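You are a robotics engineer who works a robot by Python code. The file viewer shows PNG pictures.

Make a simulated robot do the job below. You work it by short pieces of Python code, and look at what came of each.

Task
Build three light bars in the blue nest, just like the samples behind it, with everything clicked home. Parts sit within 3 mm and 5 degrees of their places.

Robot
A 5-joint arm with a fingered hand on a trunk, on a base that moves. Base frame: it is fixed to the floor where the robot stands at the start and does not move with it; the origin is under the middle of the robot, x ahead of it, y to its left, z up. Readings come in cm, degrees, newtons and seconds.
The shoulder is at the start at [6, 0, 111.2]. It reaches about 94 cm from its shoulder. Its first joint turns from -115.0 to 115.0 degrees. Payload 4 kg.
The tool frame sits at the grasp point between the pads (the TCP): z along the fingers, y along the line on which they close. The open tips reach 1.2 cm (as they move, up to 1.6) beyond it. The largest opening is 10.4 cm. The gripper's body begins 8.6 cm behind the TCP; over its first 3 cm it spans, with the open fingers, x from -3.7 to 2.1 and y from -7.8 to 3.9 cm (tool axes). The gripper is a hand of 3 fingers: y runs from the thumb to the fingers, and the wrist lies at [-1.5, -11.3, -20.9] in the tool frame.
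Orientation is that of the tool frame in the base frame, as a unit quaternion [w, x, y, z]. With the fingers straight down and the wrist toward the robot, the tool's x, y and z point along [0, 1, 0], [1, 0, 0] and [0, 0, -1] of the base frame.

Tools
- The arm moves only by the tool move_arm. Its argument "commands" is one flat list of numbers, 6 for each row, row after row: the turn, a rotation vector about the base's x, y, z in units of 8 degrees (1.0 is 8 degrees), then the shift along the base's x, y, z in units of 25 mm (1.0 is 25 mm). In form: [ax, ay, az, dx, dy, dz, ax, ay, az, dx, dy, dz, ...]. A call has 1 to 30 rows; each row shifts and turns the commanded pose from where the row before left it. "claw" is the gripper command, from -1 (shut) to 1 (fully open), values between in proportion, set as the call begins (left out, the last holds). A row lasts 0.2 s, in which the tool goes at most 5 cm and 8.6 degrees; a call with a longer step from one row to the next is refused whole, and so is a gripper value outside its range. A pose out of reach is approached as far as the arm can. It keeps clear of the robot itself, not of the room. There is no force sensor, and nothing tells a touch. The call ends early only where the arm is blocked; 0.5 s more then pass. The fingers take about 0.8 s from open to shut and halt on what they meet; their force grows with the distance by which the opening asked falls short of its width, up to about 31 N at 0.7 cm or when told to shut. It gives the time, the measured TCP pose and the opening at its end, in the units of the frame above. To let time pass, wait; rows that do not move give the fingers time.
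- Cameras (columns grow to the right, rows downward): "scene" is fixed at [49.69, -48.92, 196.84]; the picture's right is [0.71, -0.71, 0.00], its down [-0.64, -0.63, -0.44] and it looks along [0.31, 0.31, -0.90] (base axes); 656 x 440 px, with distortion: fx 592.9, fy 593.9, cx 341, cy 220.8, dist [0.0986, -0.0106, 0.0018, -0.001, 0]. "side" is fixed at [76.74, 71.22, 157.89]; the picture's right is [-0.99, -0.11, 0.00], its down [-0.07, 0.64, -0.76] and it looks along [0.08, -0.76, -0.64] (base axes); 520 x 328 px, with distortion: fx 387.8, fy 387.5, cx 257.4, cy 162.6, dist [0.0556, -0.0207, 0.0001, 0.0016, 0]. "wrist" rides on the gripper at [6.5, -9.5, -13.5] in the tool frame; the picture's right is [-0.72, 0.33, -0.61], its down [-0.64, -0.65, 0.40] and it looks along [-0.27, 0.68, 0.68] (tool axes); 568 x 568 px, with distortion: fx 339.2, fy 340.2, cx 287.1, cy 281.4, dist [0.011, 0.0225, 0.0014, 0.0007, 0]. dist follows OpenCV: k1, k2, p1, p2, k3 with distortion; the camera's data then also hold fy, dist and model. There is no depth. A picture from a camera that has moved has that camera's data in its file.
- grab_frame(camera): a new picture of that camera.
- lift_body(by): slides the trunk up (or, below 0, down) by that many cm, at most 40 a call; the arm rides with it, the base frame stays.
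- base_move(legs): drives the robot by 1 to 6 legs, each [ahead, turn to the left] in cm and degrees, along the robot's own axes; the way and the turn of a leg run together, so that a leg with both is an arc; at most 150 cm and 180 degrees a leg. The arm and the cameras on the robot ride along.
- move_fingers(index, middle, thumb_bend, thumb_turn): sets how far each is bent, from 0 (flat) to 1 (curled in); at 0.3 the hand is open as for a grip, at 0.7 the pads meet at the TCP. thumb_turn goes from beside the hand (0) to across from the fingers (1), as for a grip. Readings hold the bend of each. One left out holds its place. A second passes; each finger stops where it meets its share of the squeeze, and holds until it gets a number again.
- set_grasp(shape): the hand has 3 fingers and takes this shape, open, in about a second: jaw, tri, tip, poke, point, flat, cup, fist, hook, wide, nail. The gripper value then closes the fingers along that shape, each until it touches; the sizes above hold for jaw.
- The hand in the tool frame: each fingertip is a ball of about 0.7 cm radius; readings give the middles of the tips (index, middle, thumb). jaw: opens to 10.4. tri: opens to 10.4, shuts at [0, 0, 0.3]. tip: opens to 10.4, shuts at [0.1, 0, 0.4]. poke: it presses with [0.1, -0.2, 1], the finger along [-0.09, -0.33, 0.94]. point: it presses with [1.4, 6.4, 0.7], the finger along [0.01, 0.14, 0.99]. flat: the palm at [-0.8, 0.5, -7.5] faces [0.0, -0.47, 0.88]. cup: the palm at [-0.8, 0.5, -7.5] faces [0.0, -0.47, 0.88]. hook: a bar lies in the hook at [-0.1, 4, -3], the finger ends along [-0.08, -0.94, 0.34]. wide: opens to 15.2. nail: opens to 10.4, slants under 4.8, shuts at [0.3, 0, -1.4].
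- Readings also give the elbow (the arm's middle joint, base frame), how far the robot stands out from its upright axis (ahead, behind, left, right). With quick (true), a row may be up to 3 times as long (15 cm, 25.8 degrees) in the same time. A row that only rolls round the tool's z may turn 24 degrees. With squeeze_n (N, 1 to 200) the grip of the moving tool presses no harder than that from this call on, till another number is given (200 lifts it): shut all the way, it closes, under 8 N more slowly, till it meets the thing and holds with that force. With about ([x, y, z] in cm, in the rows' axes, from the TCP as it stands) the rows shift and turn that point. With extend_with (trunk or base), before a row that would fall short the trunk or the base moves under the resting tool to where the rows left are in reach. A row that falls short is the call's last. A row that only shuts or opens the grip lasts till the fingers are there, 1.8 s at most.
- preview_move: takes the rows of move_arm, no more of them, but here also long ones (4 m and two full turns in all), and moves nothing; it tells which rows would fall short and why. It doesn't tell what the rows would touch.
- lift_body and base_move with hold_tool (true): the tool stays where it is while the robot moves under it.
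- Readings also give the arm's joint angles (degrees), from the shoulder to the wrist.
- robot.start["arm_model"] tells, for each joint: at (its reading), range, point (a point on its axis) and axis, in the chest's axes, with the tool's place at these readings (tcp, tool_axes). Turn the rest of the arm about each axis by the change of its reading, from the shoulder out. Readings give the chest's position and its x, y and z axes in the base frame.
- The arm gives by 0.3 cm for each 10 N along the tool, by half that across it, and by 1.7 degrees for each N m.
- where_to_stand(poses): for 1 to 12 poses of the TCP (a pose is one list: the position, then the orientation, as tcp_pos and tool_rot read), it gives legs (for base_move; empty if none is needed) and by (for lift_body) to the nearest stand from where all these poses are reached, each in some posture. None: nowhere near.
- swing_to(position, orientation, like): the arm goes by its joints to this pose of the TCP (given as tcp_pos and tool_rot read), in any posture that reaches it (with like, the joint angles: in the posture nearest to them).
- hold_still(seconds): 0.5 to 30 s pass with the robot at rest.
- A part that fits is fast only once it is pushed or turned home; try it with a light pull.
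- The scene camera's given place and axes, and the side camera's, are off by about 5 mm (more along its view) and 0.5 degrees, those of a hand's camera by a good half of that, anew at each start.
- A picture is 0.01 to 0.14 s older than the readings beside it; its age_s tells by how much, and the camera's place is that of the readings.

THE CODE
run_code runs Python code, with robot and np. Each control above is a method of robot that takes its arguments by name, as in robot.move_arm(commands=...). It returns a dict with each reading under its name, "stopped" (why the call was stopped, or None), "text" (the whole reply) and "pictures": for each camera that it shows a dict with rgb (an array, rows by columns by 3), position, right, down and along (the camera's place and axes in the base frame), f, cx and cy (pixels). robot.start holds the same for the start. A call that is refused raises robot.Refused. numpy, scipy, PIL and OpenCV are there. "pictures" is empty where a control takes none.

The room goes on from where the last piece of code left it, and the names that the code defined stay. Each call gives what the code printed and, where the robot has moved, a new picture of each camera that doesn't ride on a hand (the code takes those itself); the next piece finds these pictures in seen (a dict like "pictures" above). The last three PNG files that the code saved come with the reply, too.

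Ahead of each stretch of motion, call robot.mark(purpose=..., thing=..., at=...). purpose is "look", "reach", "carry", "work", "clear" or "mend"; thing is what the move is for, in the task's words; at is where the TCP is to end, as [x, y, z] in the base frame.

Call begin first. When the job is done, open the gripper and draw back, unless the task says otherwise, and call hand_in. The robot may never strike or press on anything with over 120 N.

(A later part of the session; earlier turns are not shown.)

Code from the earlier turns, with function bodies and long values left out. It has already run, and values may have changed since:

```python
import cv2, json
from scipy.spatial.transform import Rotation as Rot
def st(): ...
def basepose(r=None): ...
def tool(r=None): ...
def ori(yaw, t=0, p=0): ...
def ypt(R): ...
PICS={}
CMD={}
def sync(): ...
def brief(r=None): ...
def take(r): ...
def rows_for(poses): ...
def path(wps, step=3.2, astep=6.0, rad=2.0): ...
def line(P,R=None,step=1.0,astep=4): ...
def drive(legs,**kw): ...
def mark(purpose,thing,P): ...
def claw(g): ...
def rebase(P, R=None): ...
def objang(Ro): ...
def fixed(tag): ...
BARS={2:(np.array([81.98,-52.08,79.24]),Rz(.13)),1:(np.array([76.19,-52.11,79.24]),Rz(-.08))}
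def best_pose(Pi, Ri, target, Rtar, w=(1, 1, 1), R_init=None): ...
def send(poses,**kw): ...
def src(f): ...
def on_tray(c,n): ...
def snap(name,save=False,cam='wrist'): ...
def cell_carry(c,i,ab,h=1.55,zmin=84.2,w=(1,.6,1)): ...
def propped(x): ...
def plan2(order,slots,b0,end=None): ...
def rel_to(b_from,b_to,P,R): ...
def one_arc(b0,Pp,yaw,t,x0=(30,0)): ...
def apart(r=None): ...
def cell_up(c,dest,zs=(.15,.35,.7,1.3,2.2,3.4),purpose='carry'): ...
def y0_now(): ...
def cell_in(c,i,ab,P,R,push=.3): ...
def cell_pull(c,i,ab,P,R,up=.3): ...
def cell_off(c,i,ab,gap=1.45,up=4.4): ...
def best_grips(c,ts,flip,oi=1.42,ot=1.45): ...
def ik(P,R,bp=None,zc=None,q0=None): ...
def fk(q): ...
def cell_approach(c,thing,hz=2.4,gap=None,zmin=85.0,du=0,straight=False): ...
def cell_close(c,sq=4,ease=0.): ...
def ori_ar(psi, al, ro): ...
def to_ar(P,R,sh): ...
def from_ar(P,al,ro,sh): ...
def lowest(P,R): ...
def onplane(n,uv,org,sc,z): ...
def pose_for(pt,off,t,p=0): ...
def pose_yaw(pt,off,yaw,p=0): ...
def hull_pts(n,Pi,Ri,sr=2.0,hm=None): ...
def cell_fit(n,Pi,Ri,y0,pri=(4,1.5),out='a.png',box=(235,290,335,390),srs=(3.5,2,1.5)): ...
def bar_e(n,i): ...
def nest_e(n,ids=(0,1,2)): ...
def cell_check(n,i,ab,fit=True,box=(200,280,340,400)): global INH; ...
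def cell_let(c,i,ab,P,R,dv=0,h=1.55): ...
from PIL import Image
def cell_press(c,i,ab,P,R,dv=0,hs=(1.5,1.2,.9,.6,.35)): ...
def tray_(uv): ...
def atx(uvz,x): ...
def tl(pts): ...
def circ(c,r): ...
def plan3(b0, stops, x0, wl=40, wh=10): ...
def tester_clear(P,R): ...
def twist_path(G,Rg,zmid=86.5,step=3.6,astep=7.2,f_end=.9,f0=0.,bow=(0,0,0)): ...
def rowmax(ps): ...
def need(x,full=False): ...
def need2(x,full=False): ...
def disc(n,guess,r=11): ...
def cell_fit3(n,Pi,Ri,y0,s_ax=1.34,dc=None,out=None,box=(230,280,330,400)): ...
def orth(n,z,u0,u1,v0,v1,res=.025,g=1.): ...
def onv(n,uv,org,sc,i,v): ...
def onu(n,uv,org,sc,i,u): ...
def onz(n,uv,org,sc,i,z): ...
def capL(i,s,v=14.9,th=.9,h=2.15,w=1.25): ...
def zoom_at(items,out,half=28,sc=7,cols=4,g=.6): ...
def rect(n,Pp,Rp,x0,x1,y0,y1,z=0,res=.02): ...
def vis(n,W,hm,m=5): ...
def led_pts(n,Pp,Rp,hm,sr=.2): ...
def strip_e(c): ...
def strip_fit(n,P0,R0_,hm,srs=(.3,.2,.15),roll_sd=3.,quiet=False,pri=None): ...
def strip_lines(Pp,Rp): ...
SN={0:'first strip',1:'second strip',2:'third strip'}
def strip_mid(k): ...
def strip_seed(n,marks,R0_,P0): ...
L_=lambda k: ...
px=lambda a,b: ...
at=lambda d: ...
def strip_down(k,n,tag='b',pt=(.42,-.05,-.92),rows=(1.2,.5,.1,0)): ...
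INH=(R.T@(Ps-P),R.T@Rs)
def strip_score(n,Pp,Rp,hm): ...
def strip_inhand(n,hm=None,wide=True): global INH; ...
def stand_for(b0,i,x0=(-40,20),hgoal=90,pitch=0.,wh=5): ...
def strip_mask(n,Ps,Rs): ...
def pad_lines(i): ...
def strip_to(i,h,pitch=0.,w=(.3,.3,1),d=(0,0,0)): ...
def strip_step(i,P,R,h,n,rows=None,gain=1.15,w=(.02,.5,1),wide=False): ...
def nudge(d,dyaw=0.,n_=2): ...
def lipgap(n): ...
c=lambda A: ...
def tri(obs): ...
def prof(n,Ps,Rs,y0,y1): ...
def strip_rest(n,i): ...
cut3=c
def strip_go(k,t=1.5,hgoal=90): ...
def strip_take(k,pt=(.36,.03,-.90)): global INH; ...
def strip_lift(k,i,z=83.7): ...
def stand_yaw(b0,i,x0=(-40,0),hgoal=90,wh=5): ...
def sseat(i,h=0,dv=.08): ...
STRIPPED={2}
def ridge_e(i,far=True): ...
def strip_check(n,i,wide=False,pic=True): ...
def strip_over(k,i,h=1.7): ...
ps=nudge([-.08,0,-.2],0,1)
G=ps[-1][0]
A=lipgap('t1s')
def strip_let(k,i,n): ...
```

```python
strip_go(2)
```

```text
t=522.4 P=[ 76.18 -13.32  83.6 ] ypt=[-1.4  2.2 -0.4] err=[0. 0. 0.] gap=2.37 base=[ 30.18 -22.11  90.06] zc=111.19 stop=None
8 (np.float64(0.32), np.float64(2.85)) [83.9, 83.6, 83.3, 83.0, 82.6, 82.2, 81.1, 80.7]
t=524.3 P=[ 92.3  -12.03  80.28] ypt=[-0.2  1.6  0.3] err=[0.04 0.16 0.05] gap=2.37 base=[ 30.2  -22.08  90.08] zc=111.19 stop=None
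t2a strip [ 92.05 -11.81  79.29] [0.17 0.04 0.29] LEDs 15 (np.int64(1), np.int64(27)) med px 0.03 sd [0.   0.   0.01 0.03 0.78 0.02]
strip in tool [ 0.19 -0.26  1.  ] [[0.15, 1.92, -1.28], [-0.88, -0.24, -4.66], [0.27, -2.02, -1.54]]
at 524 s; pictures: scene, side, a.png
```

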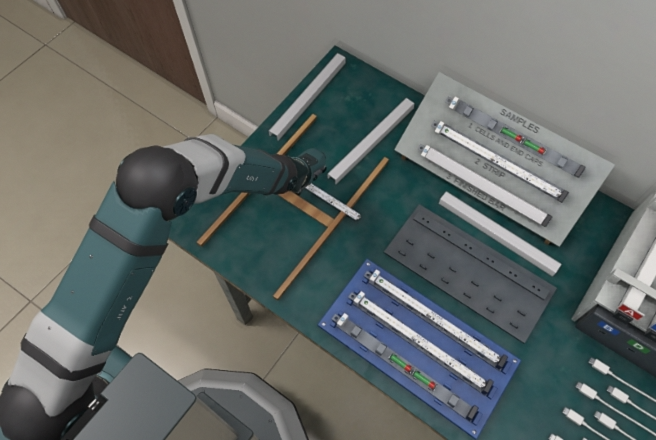

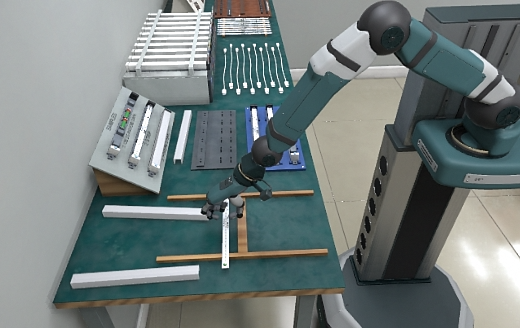

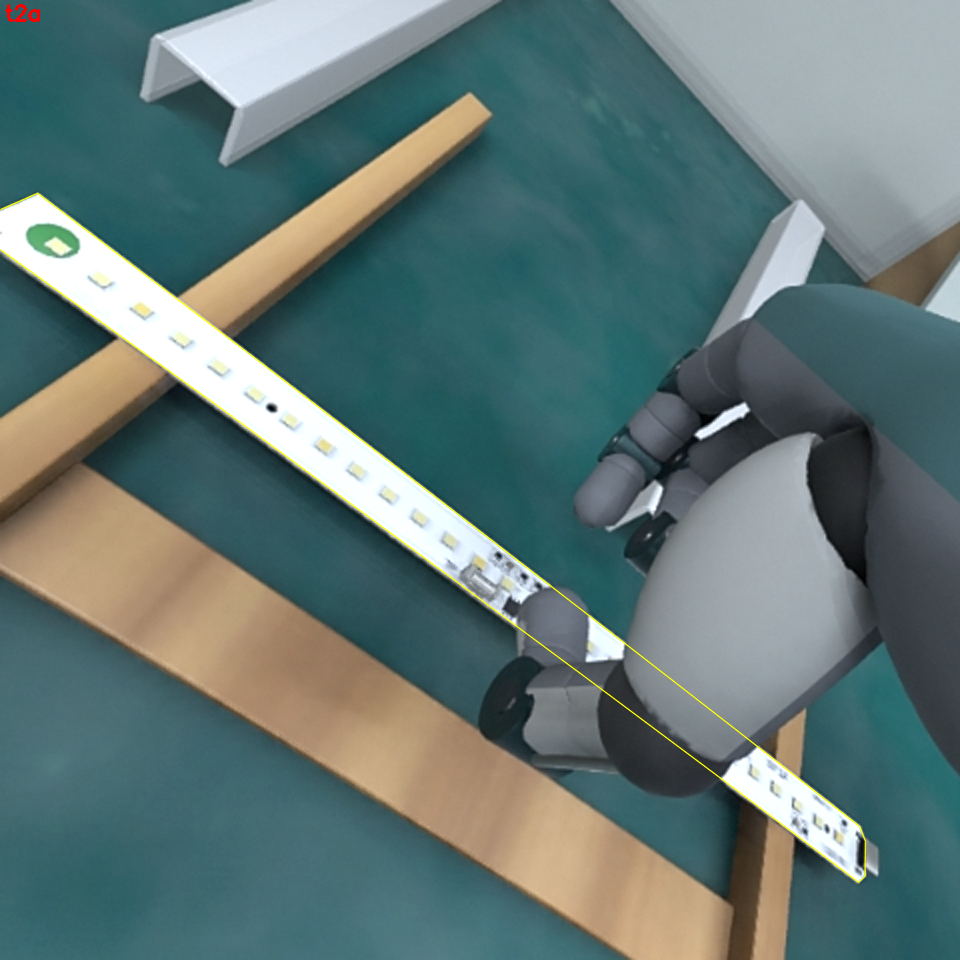

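```python
strip_take(2,pt=(.30,-.03,-.92))
```

```text
t=525.4 P=[ 91.82 -12.15  78.32] ypt=[ 0.4  1.2 -0.2] err=[-0.26 -0.06 -0.04] gap=2.37 base=[ 30.18 -22.08  90.08] zc=111.19 stop=None
t2b strip [ 92.   -11.86  79.35] [0.19 0.06 0.23] LEDs 17 (np.int64(1), np.int64(27)) med px 0.03 sd [0.   0.   0.   0.03 0.63 0.02]
strip in tool [ 0.34  0.07 -1.01] [[0.15, 1.92, -1.28], [-0.88, -0.24, -4.66], [0.27, -2.02, -1.54]]
t=527.0 P=[ 91.83 -12.24  78.38] ypt=[ 0.4  1.3 -0.3] err=[-0.24 -0.15  0.02] gap=1.04 base=[ 30.18 -22.08  90.08] zc=111.2 stop=None
t2g strip [ 91.84 -11.92  79.3 ] [0.41 0.12 0.32] LEDs 16 (np.int64(1), np.int64(27)) med px 0.02 sd [0.   0.   0.   0.03 0.65 0.02]
strip in tool [ 0.34 -0.04 -0.94] [[0.3, 1.11, -1.38], [-0.82, -0.24, -5.4], [0.35, -1.46, -1.48]] 2.5700000000000003
at 527 s; pictures: scene, side, a.png, b.png
```

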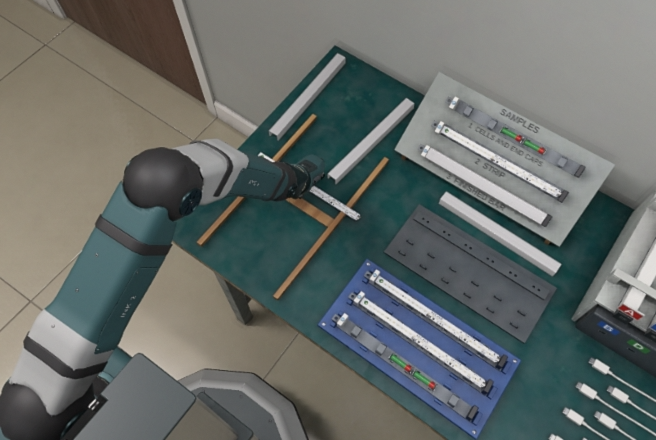

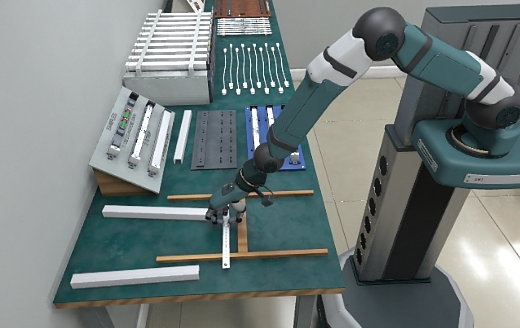

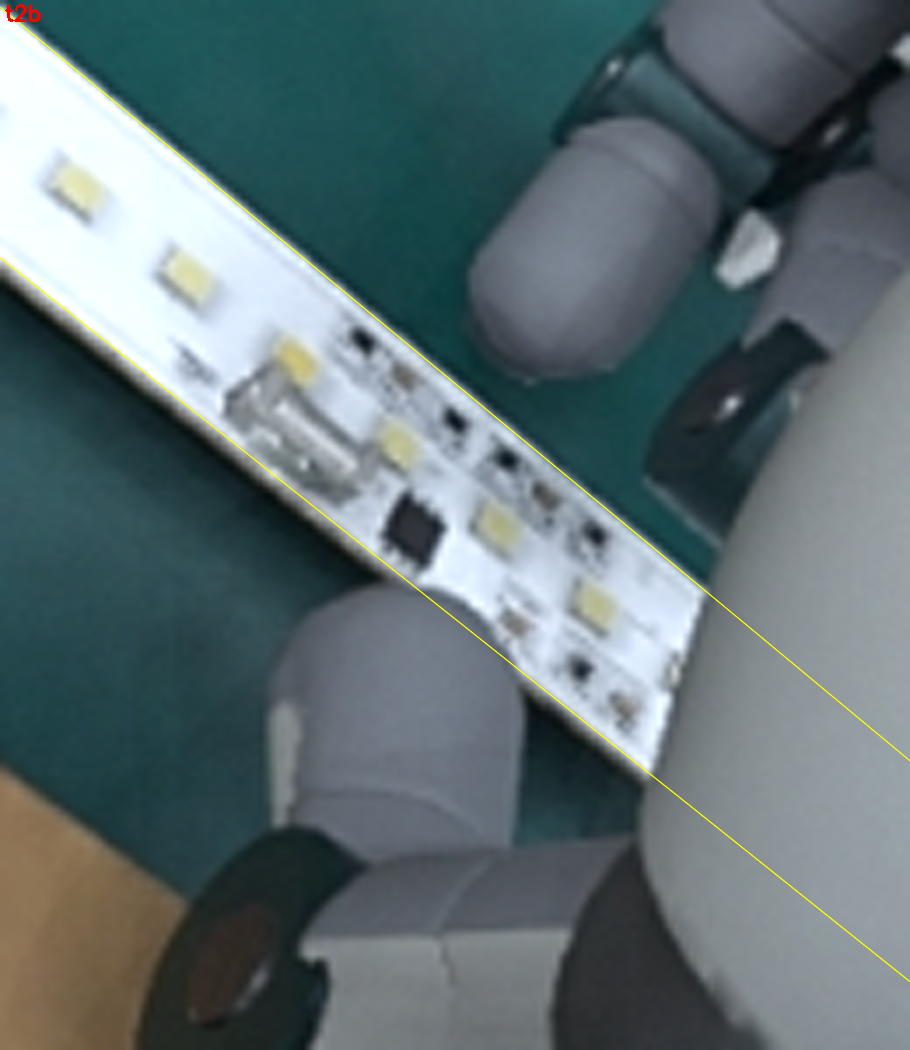

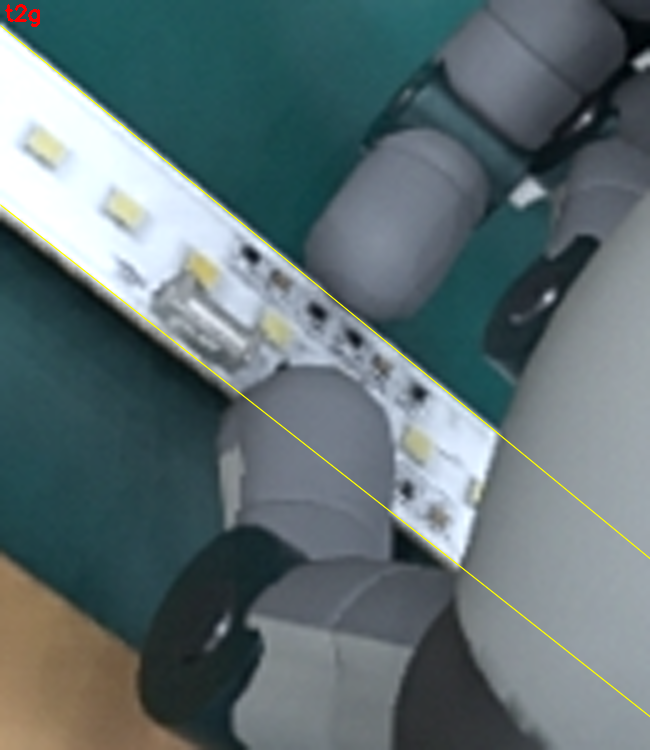

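```python
Ps,Rs=strip_lift(2,0); leg=stand_yaw(basepose(),0,wh=1)
```

```text
t=529.9 P=[ 72.99 -13.32  83.59] ypt=[-0.2  1.1 -0.1] err=[-0.01 -0.   -0.11] gap=1.05 base=[ 30.19 -22.08  90.08] zc=111.19 stop=None
t2h strip [ 73.   -13.02  84.52] [-0.03  1.11  0.99] LEDs 16 (np.int64(1), np.int64(27)) med px 0.03 sd [0.   0.   0.   0.03 0.63 0.02]
in tool [ 0.35 -0.08 -0.94] tool [-0.21  1.16 -0.17] apart 2.51
leg [-39.15  -0.31] to [ 30.14 -61.22  89.77] [-0.01 -0.23  0.97  0.  ] tool [-0.15  1.5  -0.  ]
at 530 s; pictures: scene, side, a.png
```

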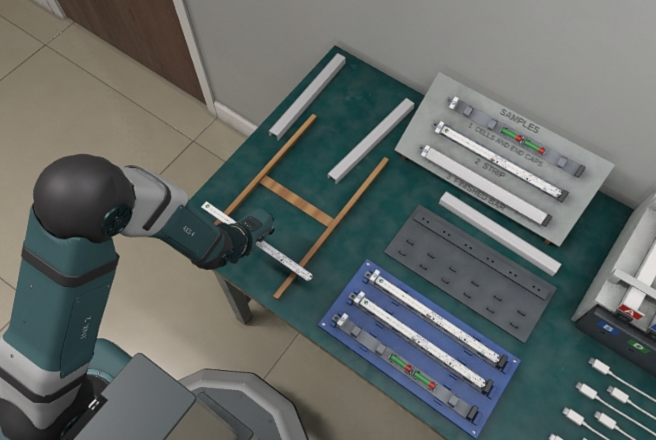

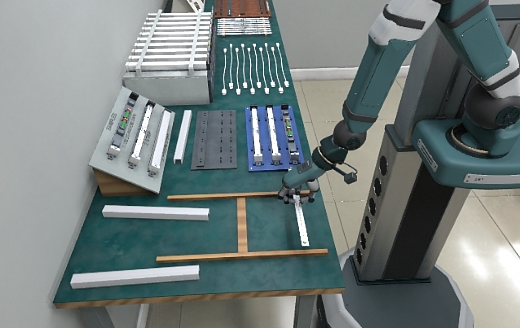

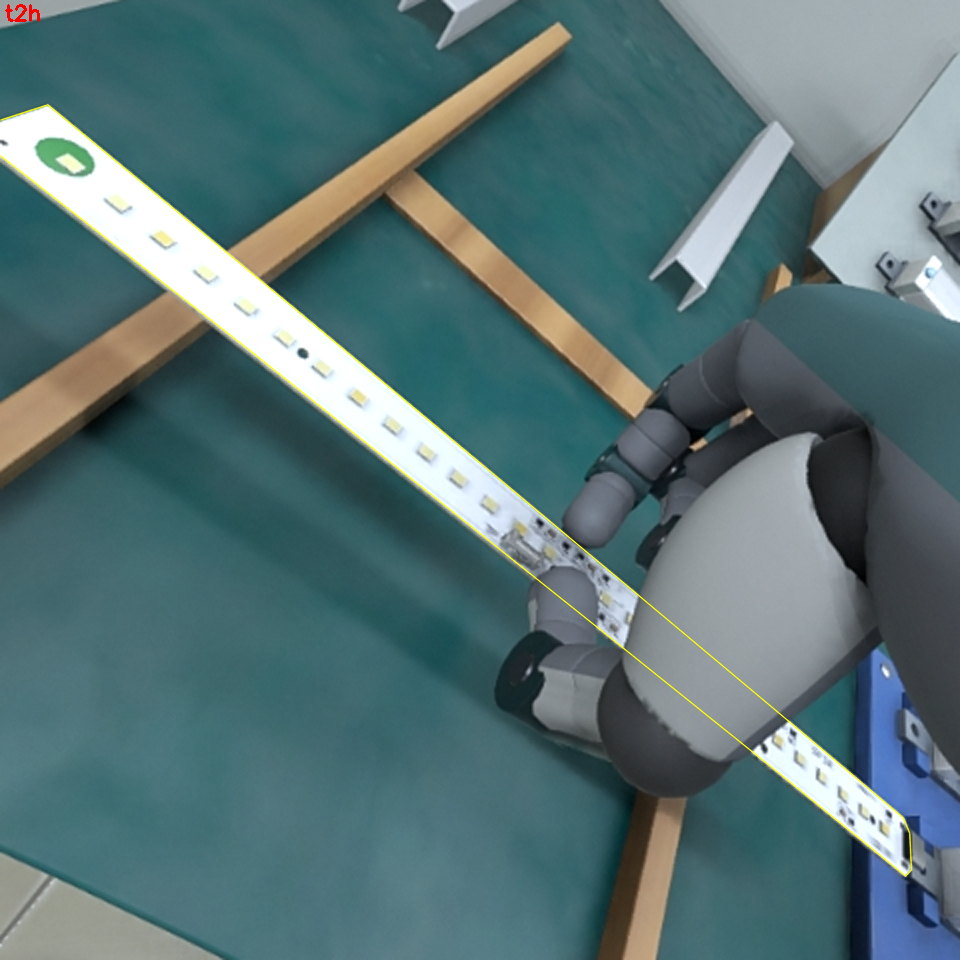

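```python
fixed('n10')
r=drive([(-39.0,0.)]); snap('t2o'); Ps,Rs=strip_inhand('t2o')
if abs(objang(Rs)[1])<4: P,R=strip_over(2,0,h=1.75)
```

```text
t=532.6 P=[ 73.09 -52.31  83.65] ypt=[-0.1  1.2 -0. ] err=[0. 0. 0.] gap=0.75 base=[ 30.22 -61.09  90.25] zc=111.18 stop=None
t2o strip [ 73.1  -52.06  84.38] [-5.37  2.18  2.37] LEDs 17 (np.int64(1), np.int64(27)) med px 0.05 sd [0.   0.   0.   0.03 1.74 0.02]
in tool [ 0.36 -0.05 -0.78] tool [-0.05  1.19 -0.1 ] apart 2.31
left over [-1.41 -0.   -0.  ] tool [ 5.31 -2.59 -2.13]
5 (np.float64(2.6), np.float64(1.07)) [83.5, 83.2, 82.8, 82.0, 81.7]
t=534.0 P=[ 70.58 -52.38  81.67] ypt=[ 5.3 -2.6 -2. ] err=[ 0.01 -0.05 -0.05] gap=0.75 base=[ 30.22 -61.03  90.25] zc=111.18 stop=None
t2p strip [ 70.44 -52.    82.46] [-0.29 -1.48  8.77] LEDs 17 (np.int64(1), np.int64(27)) med px 0.05 sd [0.   0.   0.   0.03 0.61 0.03]
in tool [ 0.36 -0.07 -0.78] tool [ 5.34 -2.66 -2.1 ] apart 2.31
reloc [ 0.07 -0.23 -0.   -0.04 -0.14  0.07] score [21.2 21.2 21.2]
bar [-0.01 -0.01  0.  ] -0.03
strip - seat at pads +11.5 [ 0.1  -0.28  1.42]  0 [ 0.05 -0.28  1.72]  -11 [ 0.   -0.28  2.01] angles [-0.25 -1.52  8.63]
at 534 s; pictures: scene, side, a.png
```

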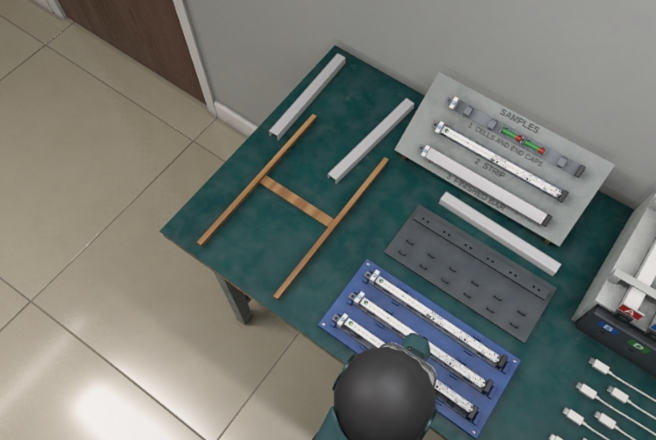

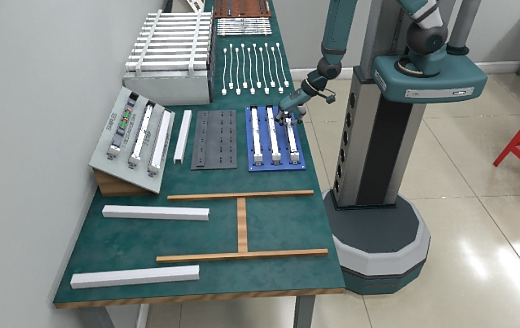

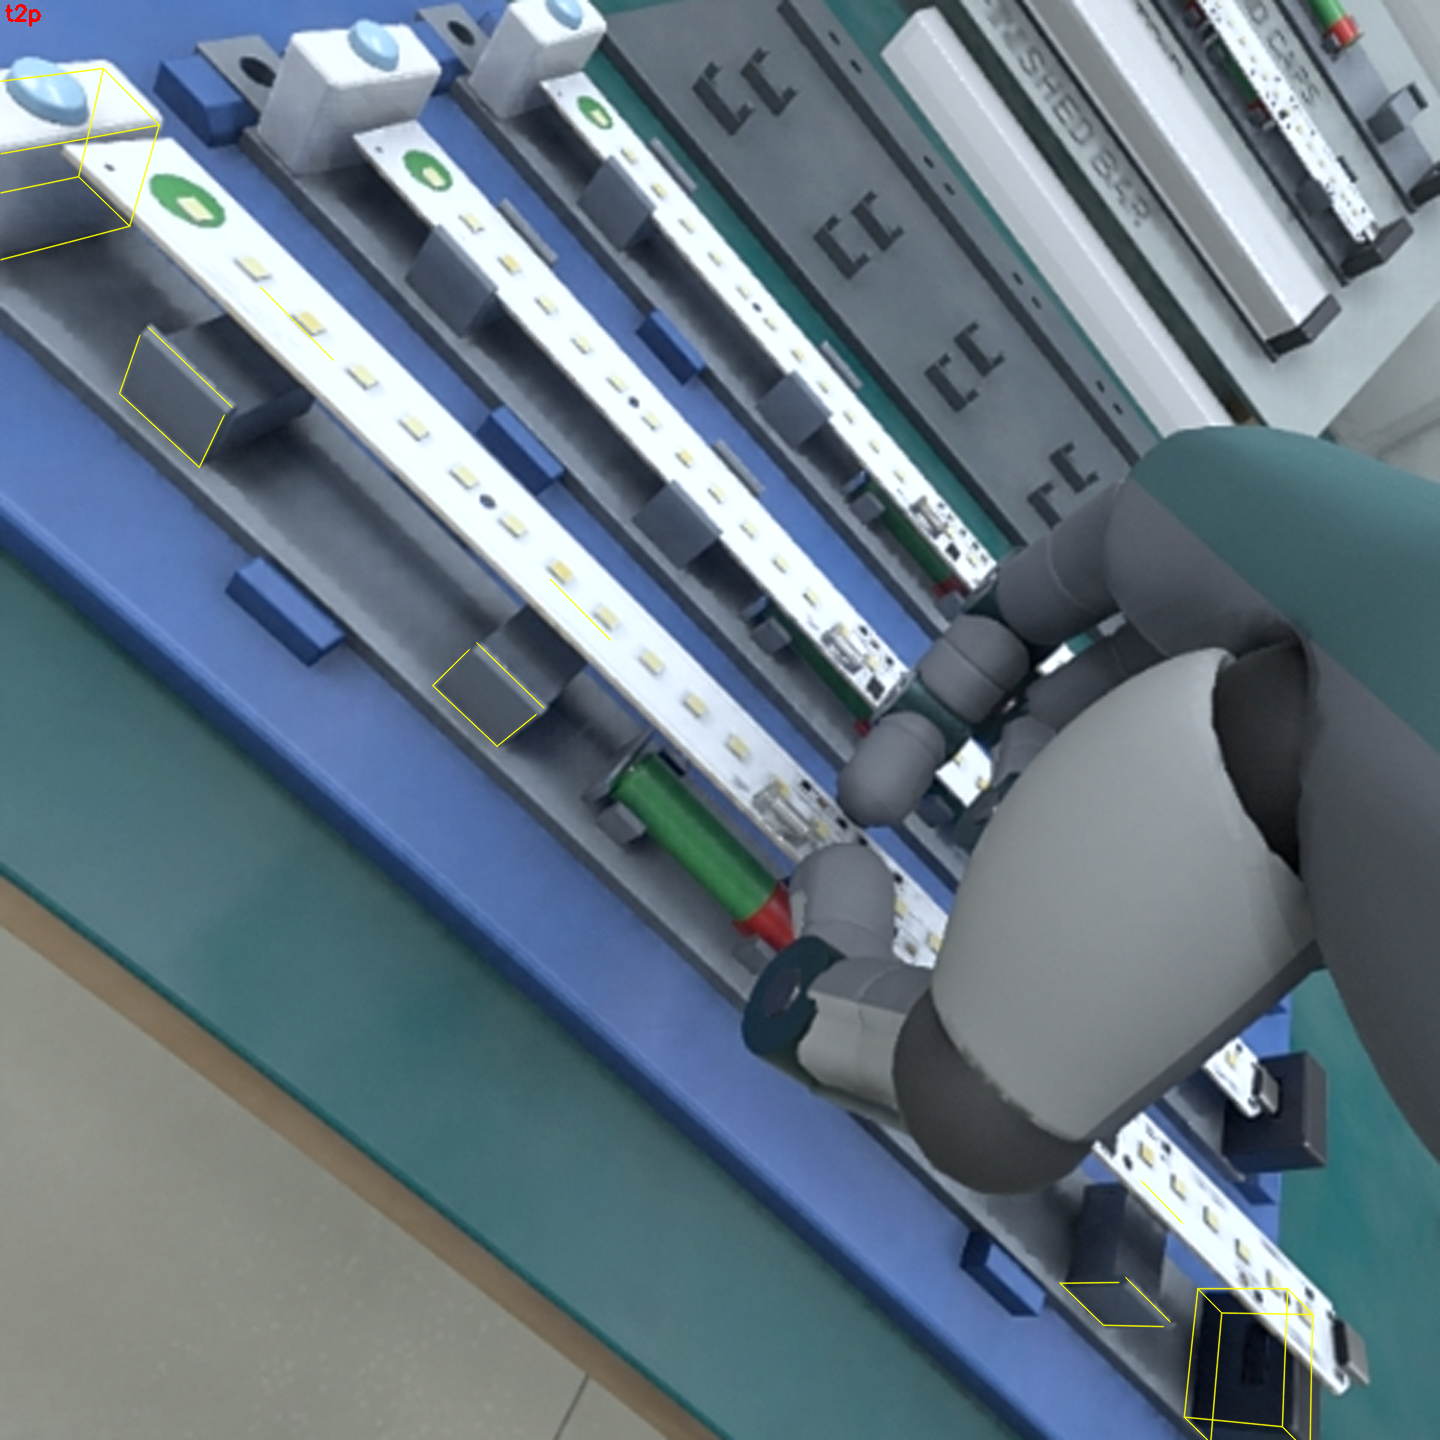

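```python
rebase(P,R); G,Rg=best_pose(*INH,sseat(0,.85)+[0,.02,0],BARS[0][1]@Rot.from_euler('y',4,degrees=True).as_matrix(),w=(.02,1,1),R_init=R)
r=send(line(G,Rg,step=.35,astep=1.7)); snap('t2q'); print(r['fingertips']); P,R=strip_check('t2q',0,pic=False)
```

```text
left over [-1.74 -0.   -0.  ] tool [ 5.66 -3.38 -6.83]
t=535.2 P=[ 70.59 -52.07  80.89] ypt=[ 5.7 -3.  -6.6] err=[-0.06  0.24  0.06] gap=0.71 base=[ 30.22 -61.03  90.25] zc=111.18 stop=None
[[0.32, 1.03, -1.31], [-0.75, -0.26, -5.55], [0.26, -1.28, -1.59]]
t2q strip [ 70.45 -51.71  81.53] [-0.22 -1.43  4.98] LEDs 17 (np.int64(1), np.int64(27)) med px 0.04 sd [0.   0.   0.   0.03 0.54 0.03]
in tool [ 0.35 -0.07 -0.79] tool [ 5.63 -3.02 -6.68] apart 2.31
reloc [ 0.09 -0.15 -0.11 -0.01 -0.29  0.13] score [22.3 22.3 16.5 22.3]
bar [-0.01 -0.    0.  ] -0.03
strip - seat at pads +11.5 [0.11 0.08 0.4 ]  0 [0.08 0.08 0.69]  -11 [0.06 0.09 0.97] angles [-0.12 -1.44  4.68]
at 535 s; pictures: scene, side
```

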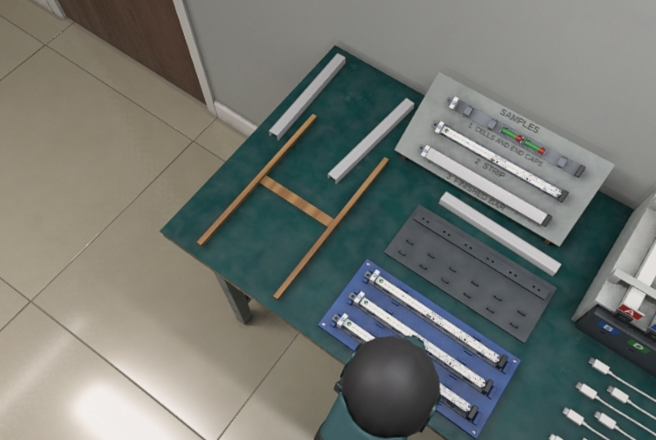

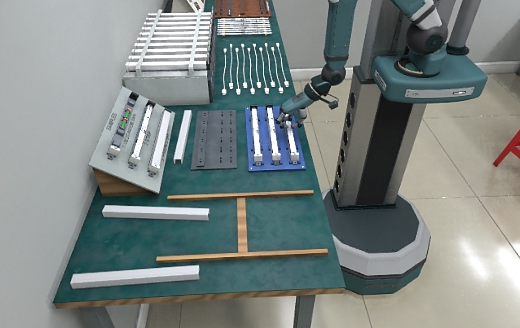

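```python
mark('work',SN[2],CMD['P']-[0,0,.7])
ps=nudge([-.08,-.05,-.12],0,1); G=ps[-1][0]; r=send(ps+[(G-[0,0,z_],ps[-1][1]) for z_ in (.22,.48,.74)]); snap('t2s'); print(r['fingertips']); P,R=strip_check('t2s',0,pic=False); A=lipgap('t2s')
Image.fromarray(cv2.resize((255*(cut3(A)/255.)**.7).astype(np.uint8),None,fx=3,fy=3,interpolation=cv2.INTER_CUBIC)).save('b.png')
```

```text
t=536.2 P=[ 70.64 -52.11  79.98] ypt=[ 5.5 -3.2 -6.8] err=[0.07 0.26 0.01] gap=0.7 base=[ 30.21 -61.04  90.25] zc=111.19 stop=None
[[0.32, 1.03, -1.31], [-0.75, -0.26, -5.55], [0.28, -1.32, -1.47]]
t2s strip [ 70.43 -51.78  80.79] [-0.2   0.02  3.32] LEDs 17 (np.int64(1), np.int64(27)) med px 0.03 sd [0.   0.   0.   0.02 0.54 0.03]
in tool [ 0.35 -0.08 -0.79] tool [ 5.53 -3.13 -6.77] apart 2.35
reloc [ 0.04 -0.13 -0.06  0.02 -0.26  0.14] score [22. 22. 22.]
bar [-0.01 -0.01  0.  ] -0.04
strip - seat at pads +11.5 [0.03 0.04 0.01]  0 [ 0.02  0.04 -0.  ]  -11 [ 0.    0.04 -0.01] angles [-0.09  0.04  3.06]
at 536 s; pictures: scene, side, b.png
```

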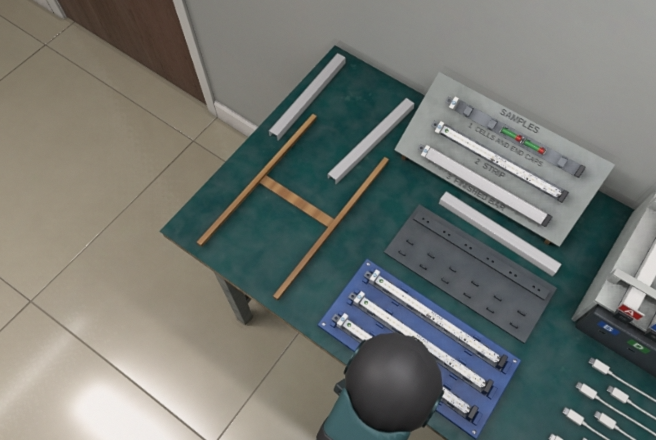

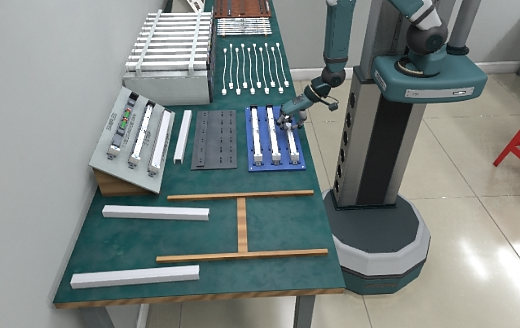

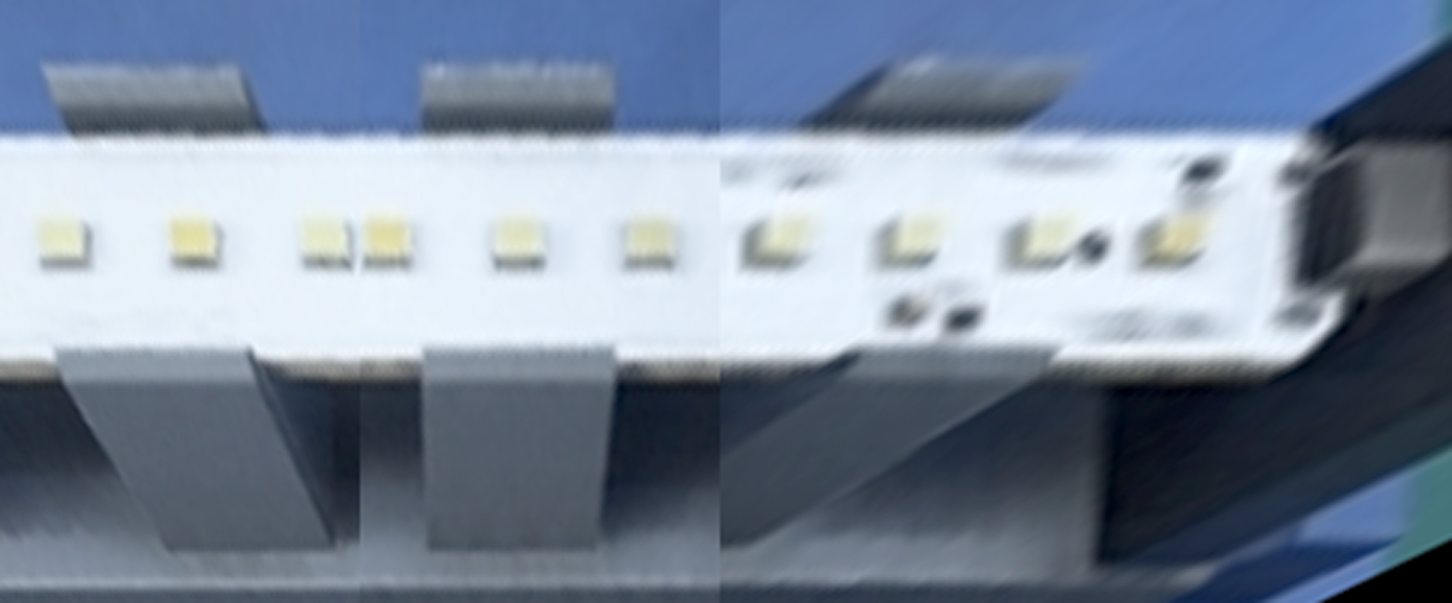

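```python
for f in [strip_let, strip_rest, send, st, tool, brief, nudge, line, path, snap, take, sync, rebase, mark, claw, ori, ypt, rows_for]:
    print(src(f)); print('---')
print(brief())
```

```text
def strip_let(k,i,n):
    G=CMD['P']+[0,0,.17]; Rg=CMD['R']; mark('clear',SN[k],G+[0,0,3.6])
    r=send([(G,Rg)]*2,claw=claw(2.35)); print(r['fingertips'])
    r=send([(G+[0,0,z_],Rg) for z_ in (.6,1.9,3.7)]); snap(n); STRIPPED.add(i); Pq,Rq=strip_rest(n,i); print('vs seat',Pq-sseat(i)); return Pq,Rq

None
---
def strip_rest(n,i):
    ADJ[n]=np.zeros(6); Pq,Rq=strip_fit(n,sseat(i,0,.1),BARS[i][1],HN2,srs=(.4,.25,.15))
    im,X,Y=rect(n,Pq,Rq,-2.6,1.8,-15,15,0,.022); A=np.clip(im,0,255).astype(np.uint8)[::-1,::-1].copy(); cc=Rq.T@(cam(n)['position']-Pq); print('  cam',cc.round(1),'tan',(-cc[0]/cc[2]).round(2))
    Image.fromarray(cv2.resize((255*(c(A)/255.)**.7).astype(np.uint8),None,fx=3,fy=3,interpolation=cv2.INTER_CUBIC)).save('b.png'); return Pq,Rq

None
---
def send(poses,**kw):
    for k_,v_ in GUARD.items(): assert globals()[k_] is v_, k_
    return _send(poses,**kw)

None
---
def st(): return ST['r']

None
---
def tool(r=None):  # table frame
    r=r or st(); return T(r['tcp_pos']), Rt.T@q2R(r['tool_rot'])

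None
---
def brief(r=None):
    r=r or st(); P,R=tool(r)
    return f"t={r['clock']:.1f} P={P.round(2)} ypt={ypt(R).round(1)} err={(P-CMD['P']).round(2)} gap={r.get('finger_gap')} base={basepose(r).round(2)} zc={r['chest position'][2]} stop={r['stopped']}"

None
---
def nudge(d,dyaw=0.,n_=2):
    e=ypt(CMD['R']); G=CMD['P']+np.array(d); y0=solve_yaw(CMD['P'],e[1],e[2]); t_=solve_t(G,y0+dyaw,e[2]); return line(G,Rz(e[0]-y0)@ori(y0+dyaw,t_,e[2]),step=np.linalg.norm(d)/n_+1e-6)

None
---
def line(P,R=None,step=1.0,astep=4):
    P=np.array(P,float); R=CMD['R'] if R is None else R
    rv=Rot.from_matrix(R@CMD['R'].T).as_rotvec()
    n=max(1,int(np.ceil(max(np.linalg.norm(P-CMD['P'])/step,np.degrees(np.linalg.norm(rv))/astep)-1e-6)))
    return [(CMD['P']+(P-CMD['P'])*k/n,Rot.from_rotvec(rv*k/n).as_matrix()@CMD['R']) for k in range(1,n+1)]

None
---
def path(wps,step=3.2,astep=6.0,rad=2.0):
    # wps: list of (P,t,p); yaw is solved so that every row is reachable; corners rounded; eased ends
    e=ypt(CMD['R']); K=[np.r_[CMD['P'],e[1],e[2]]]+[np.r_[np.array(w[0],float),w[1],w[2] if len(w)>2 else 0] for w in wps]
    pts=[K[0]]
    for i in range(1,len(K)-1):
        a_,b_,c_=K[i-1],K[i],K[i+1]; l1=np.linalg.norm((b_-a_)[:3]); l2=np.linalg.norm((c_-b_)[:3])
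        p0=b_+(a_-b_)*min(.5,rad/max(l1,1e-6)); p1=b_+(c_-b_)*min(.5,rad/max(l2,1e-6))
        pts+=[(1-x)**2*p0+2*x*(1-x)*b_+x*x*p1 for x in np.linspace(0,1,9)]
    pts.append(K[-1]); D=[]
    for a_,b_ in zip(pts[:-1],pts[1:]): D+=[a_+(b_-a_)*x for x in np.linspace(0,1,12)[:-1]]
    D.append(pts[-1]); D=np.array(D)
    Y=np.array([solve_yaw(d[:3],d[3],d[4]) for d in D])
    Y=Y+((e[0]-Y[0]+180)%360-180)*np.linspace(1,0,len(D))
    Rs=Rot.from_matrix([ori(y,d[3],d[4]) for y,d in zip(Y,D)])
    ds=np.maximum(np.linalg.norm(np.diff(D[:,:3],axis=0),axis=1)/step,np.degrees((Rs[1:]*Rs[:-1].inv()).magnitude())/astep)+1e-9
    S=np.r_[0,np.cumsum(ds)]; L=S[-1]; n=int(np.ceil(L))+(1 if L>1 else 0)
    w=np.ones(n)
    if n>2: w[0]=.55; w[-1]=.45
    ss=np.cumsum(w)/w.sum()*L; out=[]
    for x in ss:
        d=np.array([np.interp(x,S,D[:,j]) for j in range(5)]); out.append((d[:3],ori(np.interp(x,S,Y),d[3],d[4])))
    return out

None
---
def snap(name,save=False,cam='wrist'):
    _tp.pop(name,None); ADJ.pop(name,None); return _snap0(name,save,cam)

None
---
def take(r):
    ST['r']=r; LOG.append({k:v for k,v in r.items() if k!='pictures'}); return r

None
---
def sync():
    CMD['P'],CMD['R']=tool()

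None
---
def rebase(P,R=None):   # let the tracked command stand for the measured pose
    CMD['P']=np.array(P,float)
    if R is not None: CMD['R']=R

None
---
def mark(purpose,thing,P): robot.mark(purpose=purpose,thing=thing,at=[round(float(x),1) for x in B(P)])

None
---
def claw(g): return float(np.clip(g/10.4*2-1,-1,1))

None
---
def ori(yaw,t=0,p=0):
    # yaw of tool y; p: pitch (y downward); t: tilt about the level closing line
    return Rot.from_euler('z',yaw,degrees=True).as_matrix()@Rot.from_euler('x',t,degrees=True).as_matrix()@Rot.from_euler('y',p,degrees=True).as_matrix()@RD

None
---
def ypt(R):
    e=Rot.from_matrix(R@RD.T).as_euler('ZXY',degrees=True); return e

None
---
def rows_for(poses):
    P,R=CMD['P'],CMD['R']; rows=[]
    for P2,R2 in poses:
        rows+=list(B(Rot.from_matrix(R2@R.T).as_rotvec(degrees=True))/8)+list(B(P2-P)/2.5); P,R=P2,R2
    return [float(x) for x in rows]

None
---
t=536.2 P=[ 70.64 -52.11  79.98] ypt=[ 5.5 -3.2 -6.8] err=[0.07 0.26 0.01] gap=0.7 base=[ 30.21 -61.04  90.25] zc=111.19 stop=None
at 536 s; pictures: none, as the robot has not moved
```

```python
G=CMD['P']+[0,0,.06]; Rg=CMD['R']; mark('clear',SN[2],G+[0,0,3.7])
r=send([(G,Rg)]*2,claw=claw(2.35)); print(r['fingertips'])
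r=send([(G+[0,0,z_],Rg) for z_ in (.6,1.9,3.7)]); snap('t2y'); STRIPPED.add(0); Pq,Rq=strip_rest('t2y',0); print('vs seat',Pq-sseat(0)); print(brief())
Image.fromarray(PICS['t2y']['rgb']).save('a.png')
```

```text
t=537.4 P=[ 70.63 -52.11  79.93] ypt=[ 5.7 -3.  -6.6] err=[ 0.06  0.26 -0.1 ] gap=2.41 base=[ 30.22 -61.03  90.25] zc=111.18 stop=None
[[0.37, 1.94, -1.34], [-0.74, -0.5, -4.83], [0.21, -2.03, -1.5]]
t=538.5 P=[ 70.51 -52.14  83.67] ypt=[ 5.7 -3.  -6.6] err=[-0.06  0.23 -0.06] gap=2.41 base=[ 30.22 -61.03  90.25] zc=111.18 stop=None
t2y strip [ 70.36 -51.74  80.74] [-0.09  0.07  0.59] LEDs 16 (np.int64(1), np.int64(27)) med px 0.04 sd [0.   0.   0.01 0.04 0.75 0.03]
  cam [-11.6   5.8  14.9] tan 0.78
vs seat [-0.1   0.21  0.02]
t=538.5 P=[ 70.51 -52.14  83.67] ypt=[ 5.7 -3.  -6.6] err=[-0.06  0.23 -0.06] gap=2.41 base=[ 30.22 -61.03  90.25] zc=111.18 stop=None
at 538 s; pictures: scene, side, b.png, a.png
```

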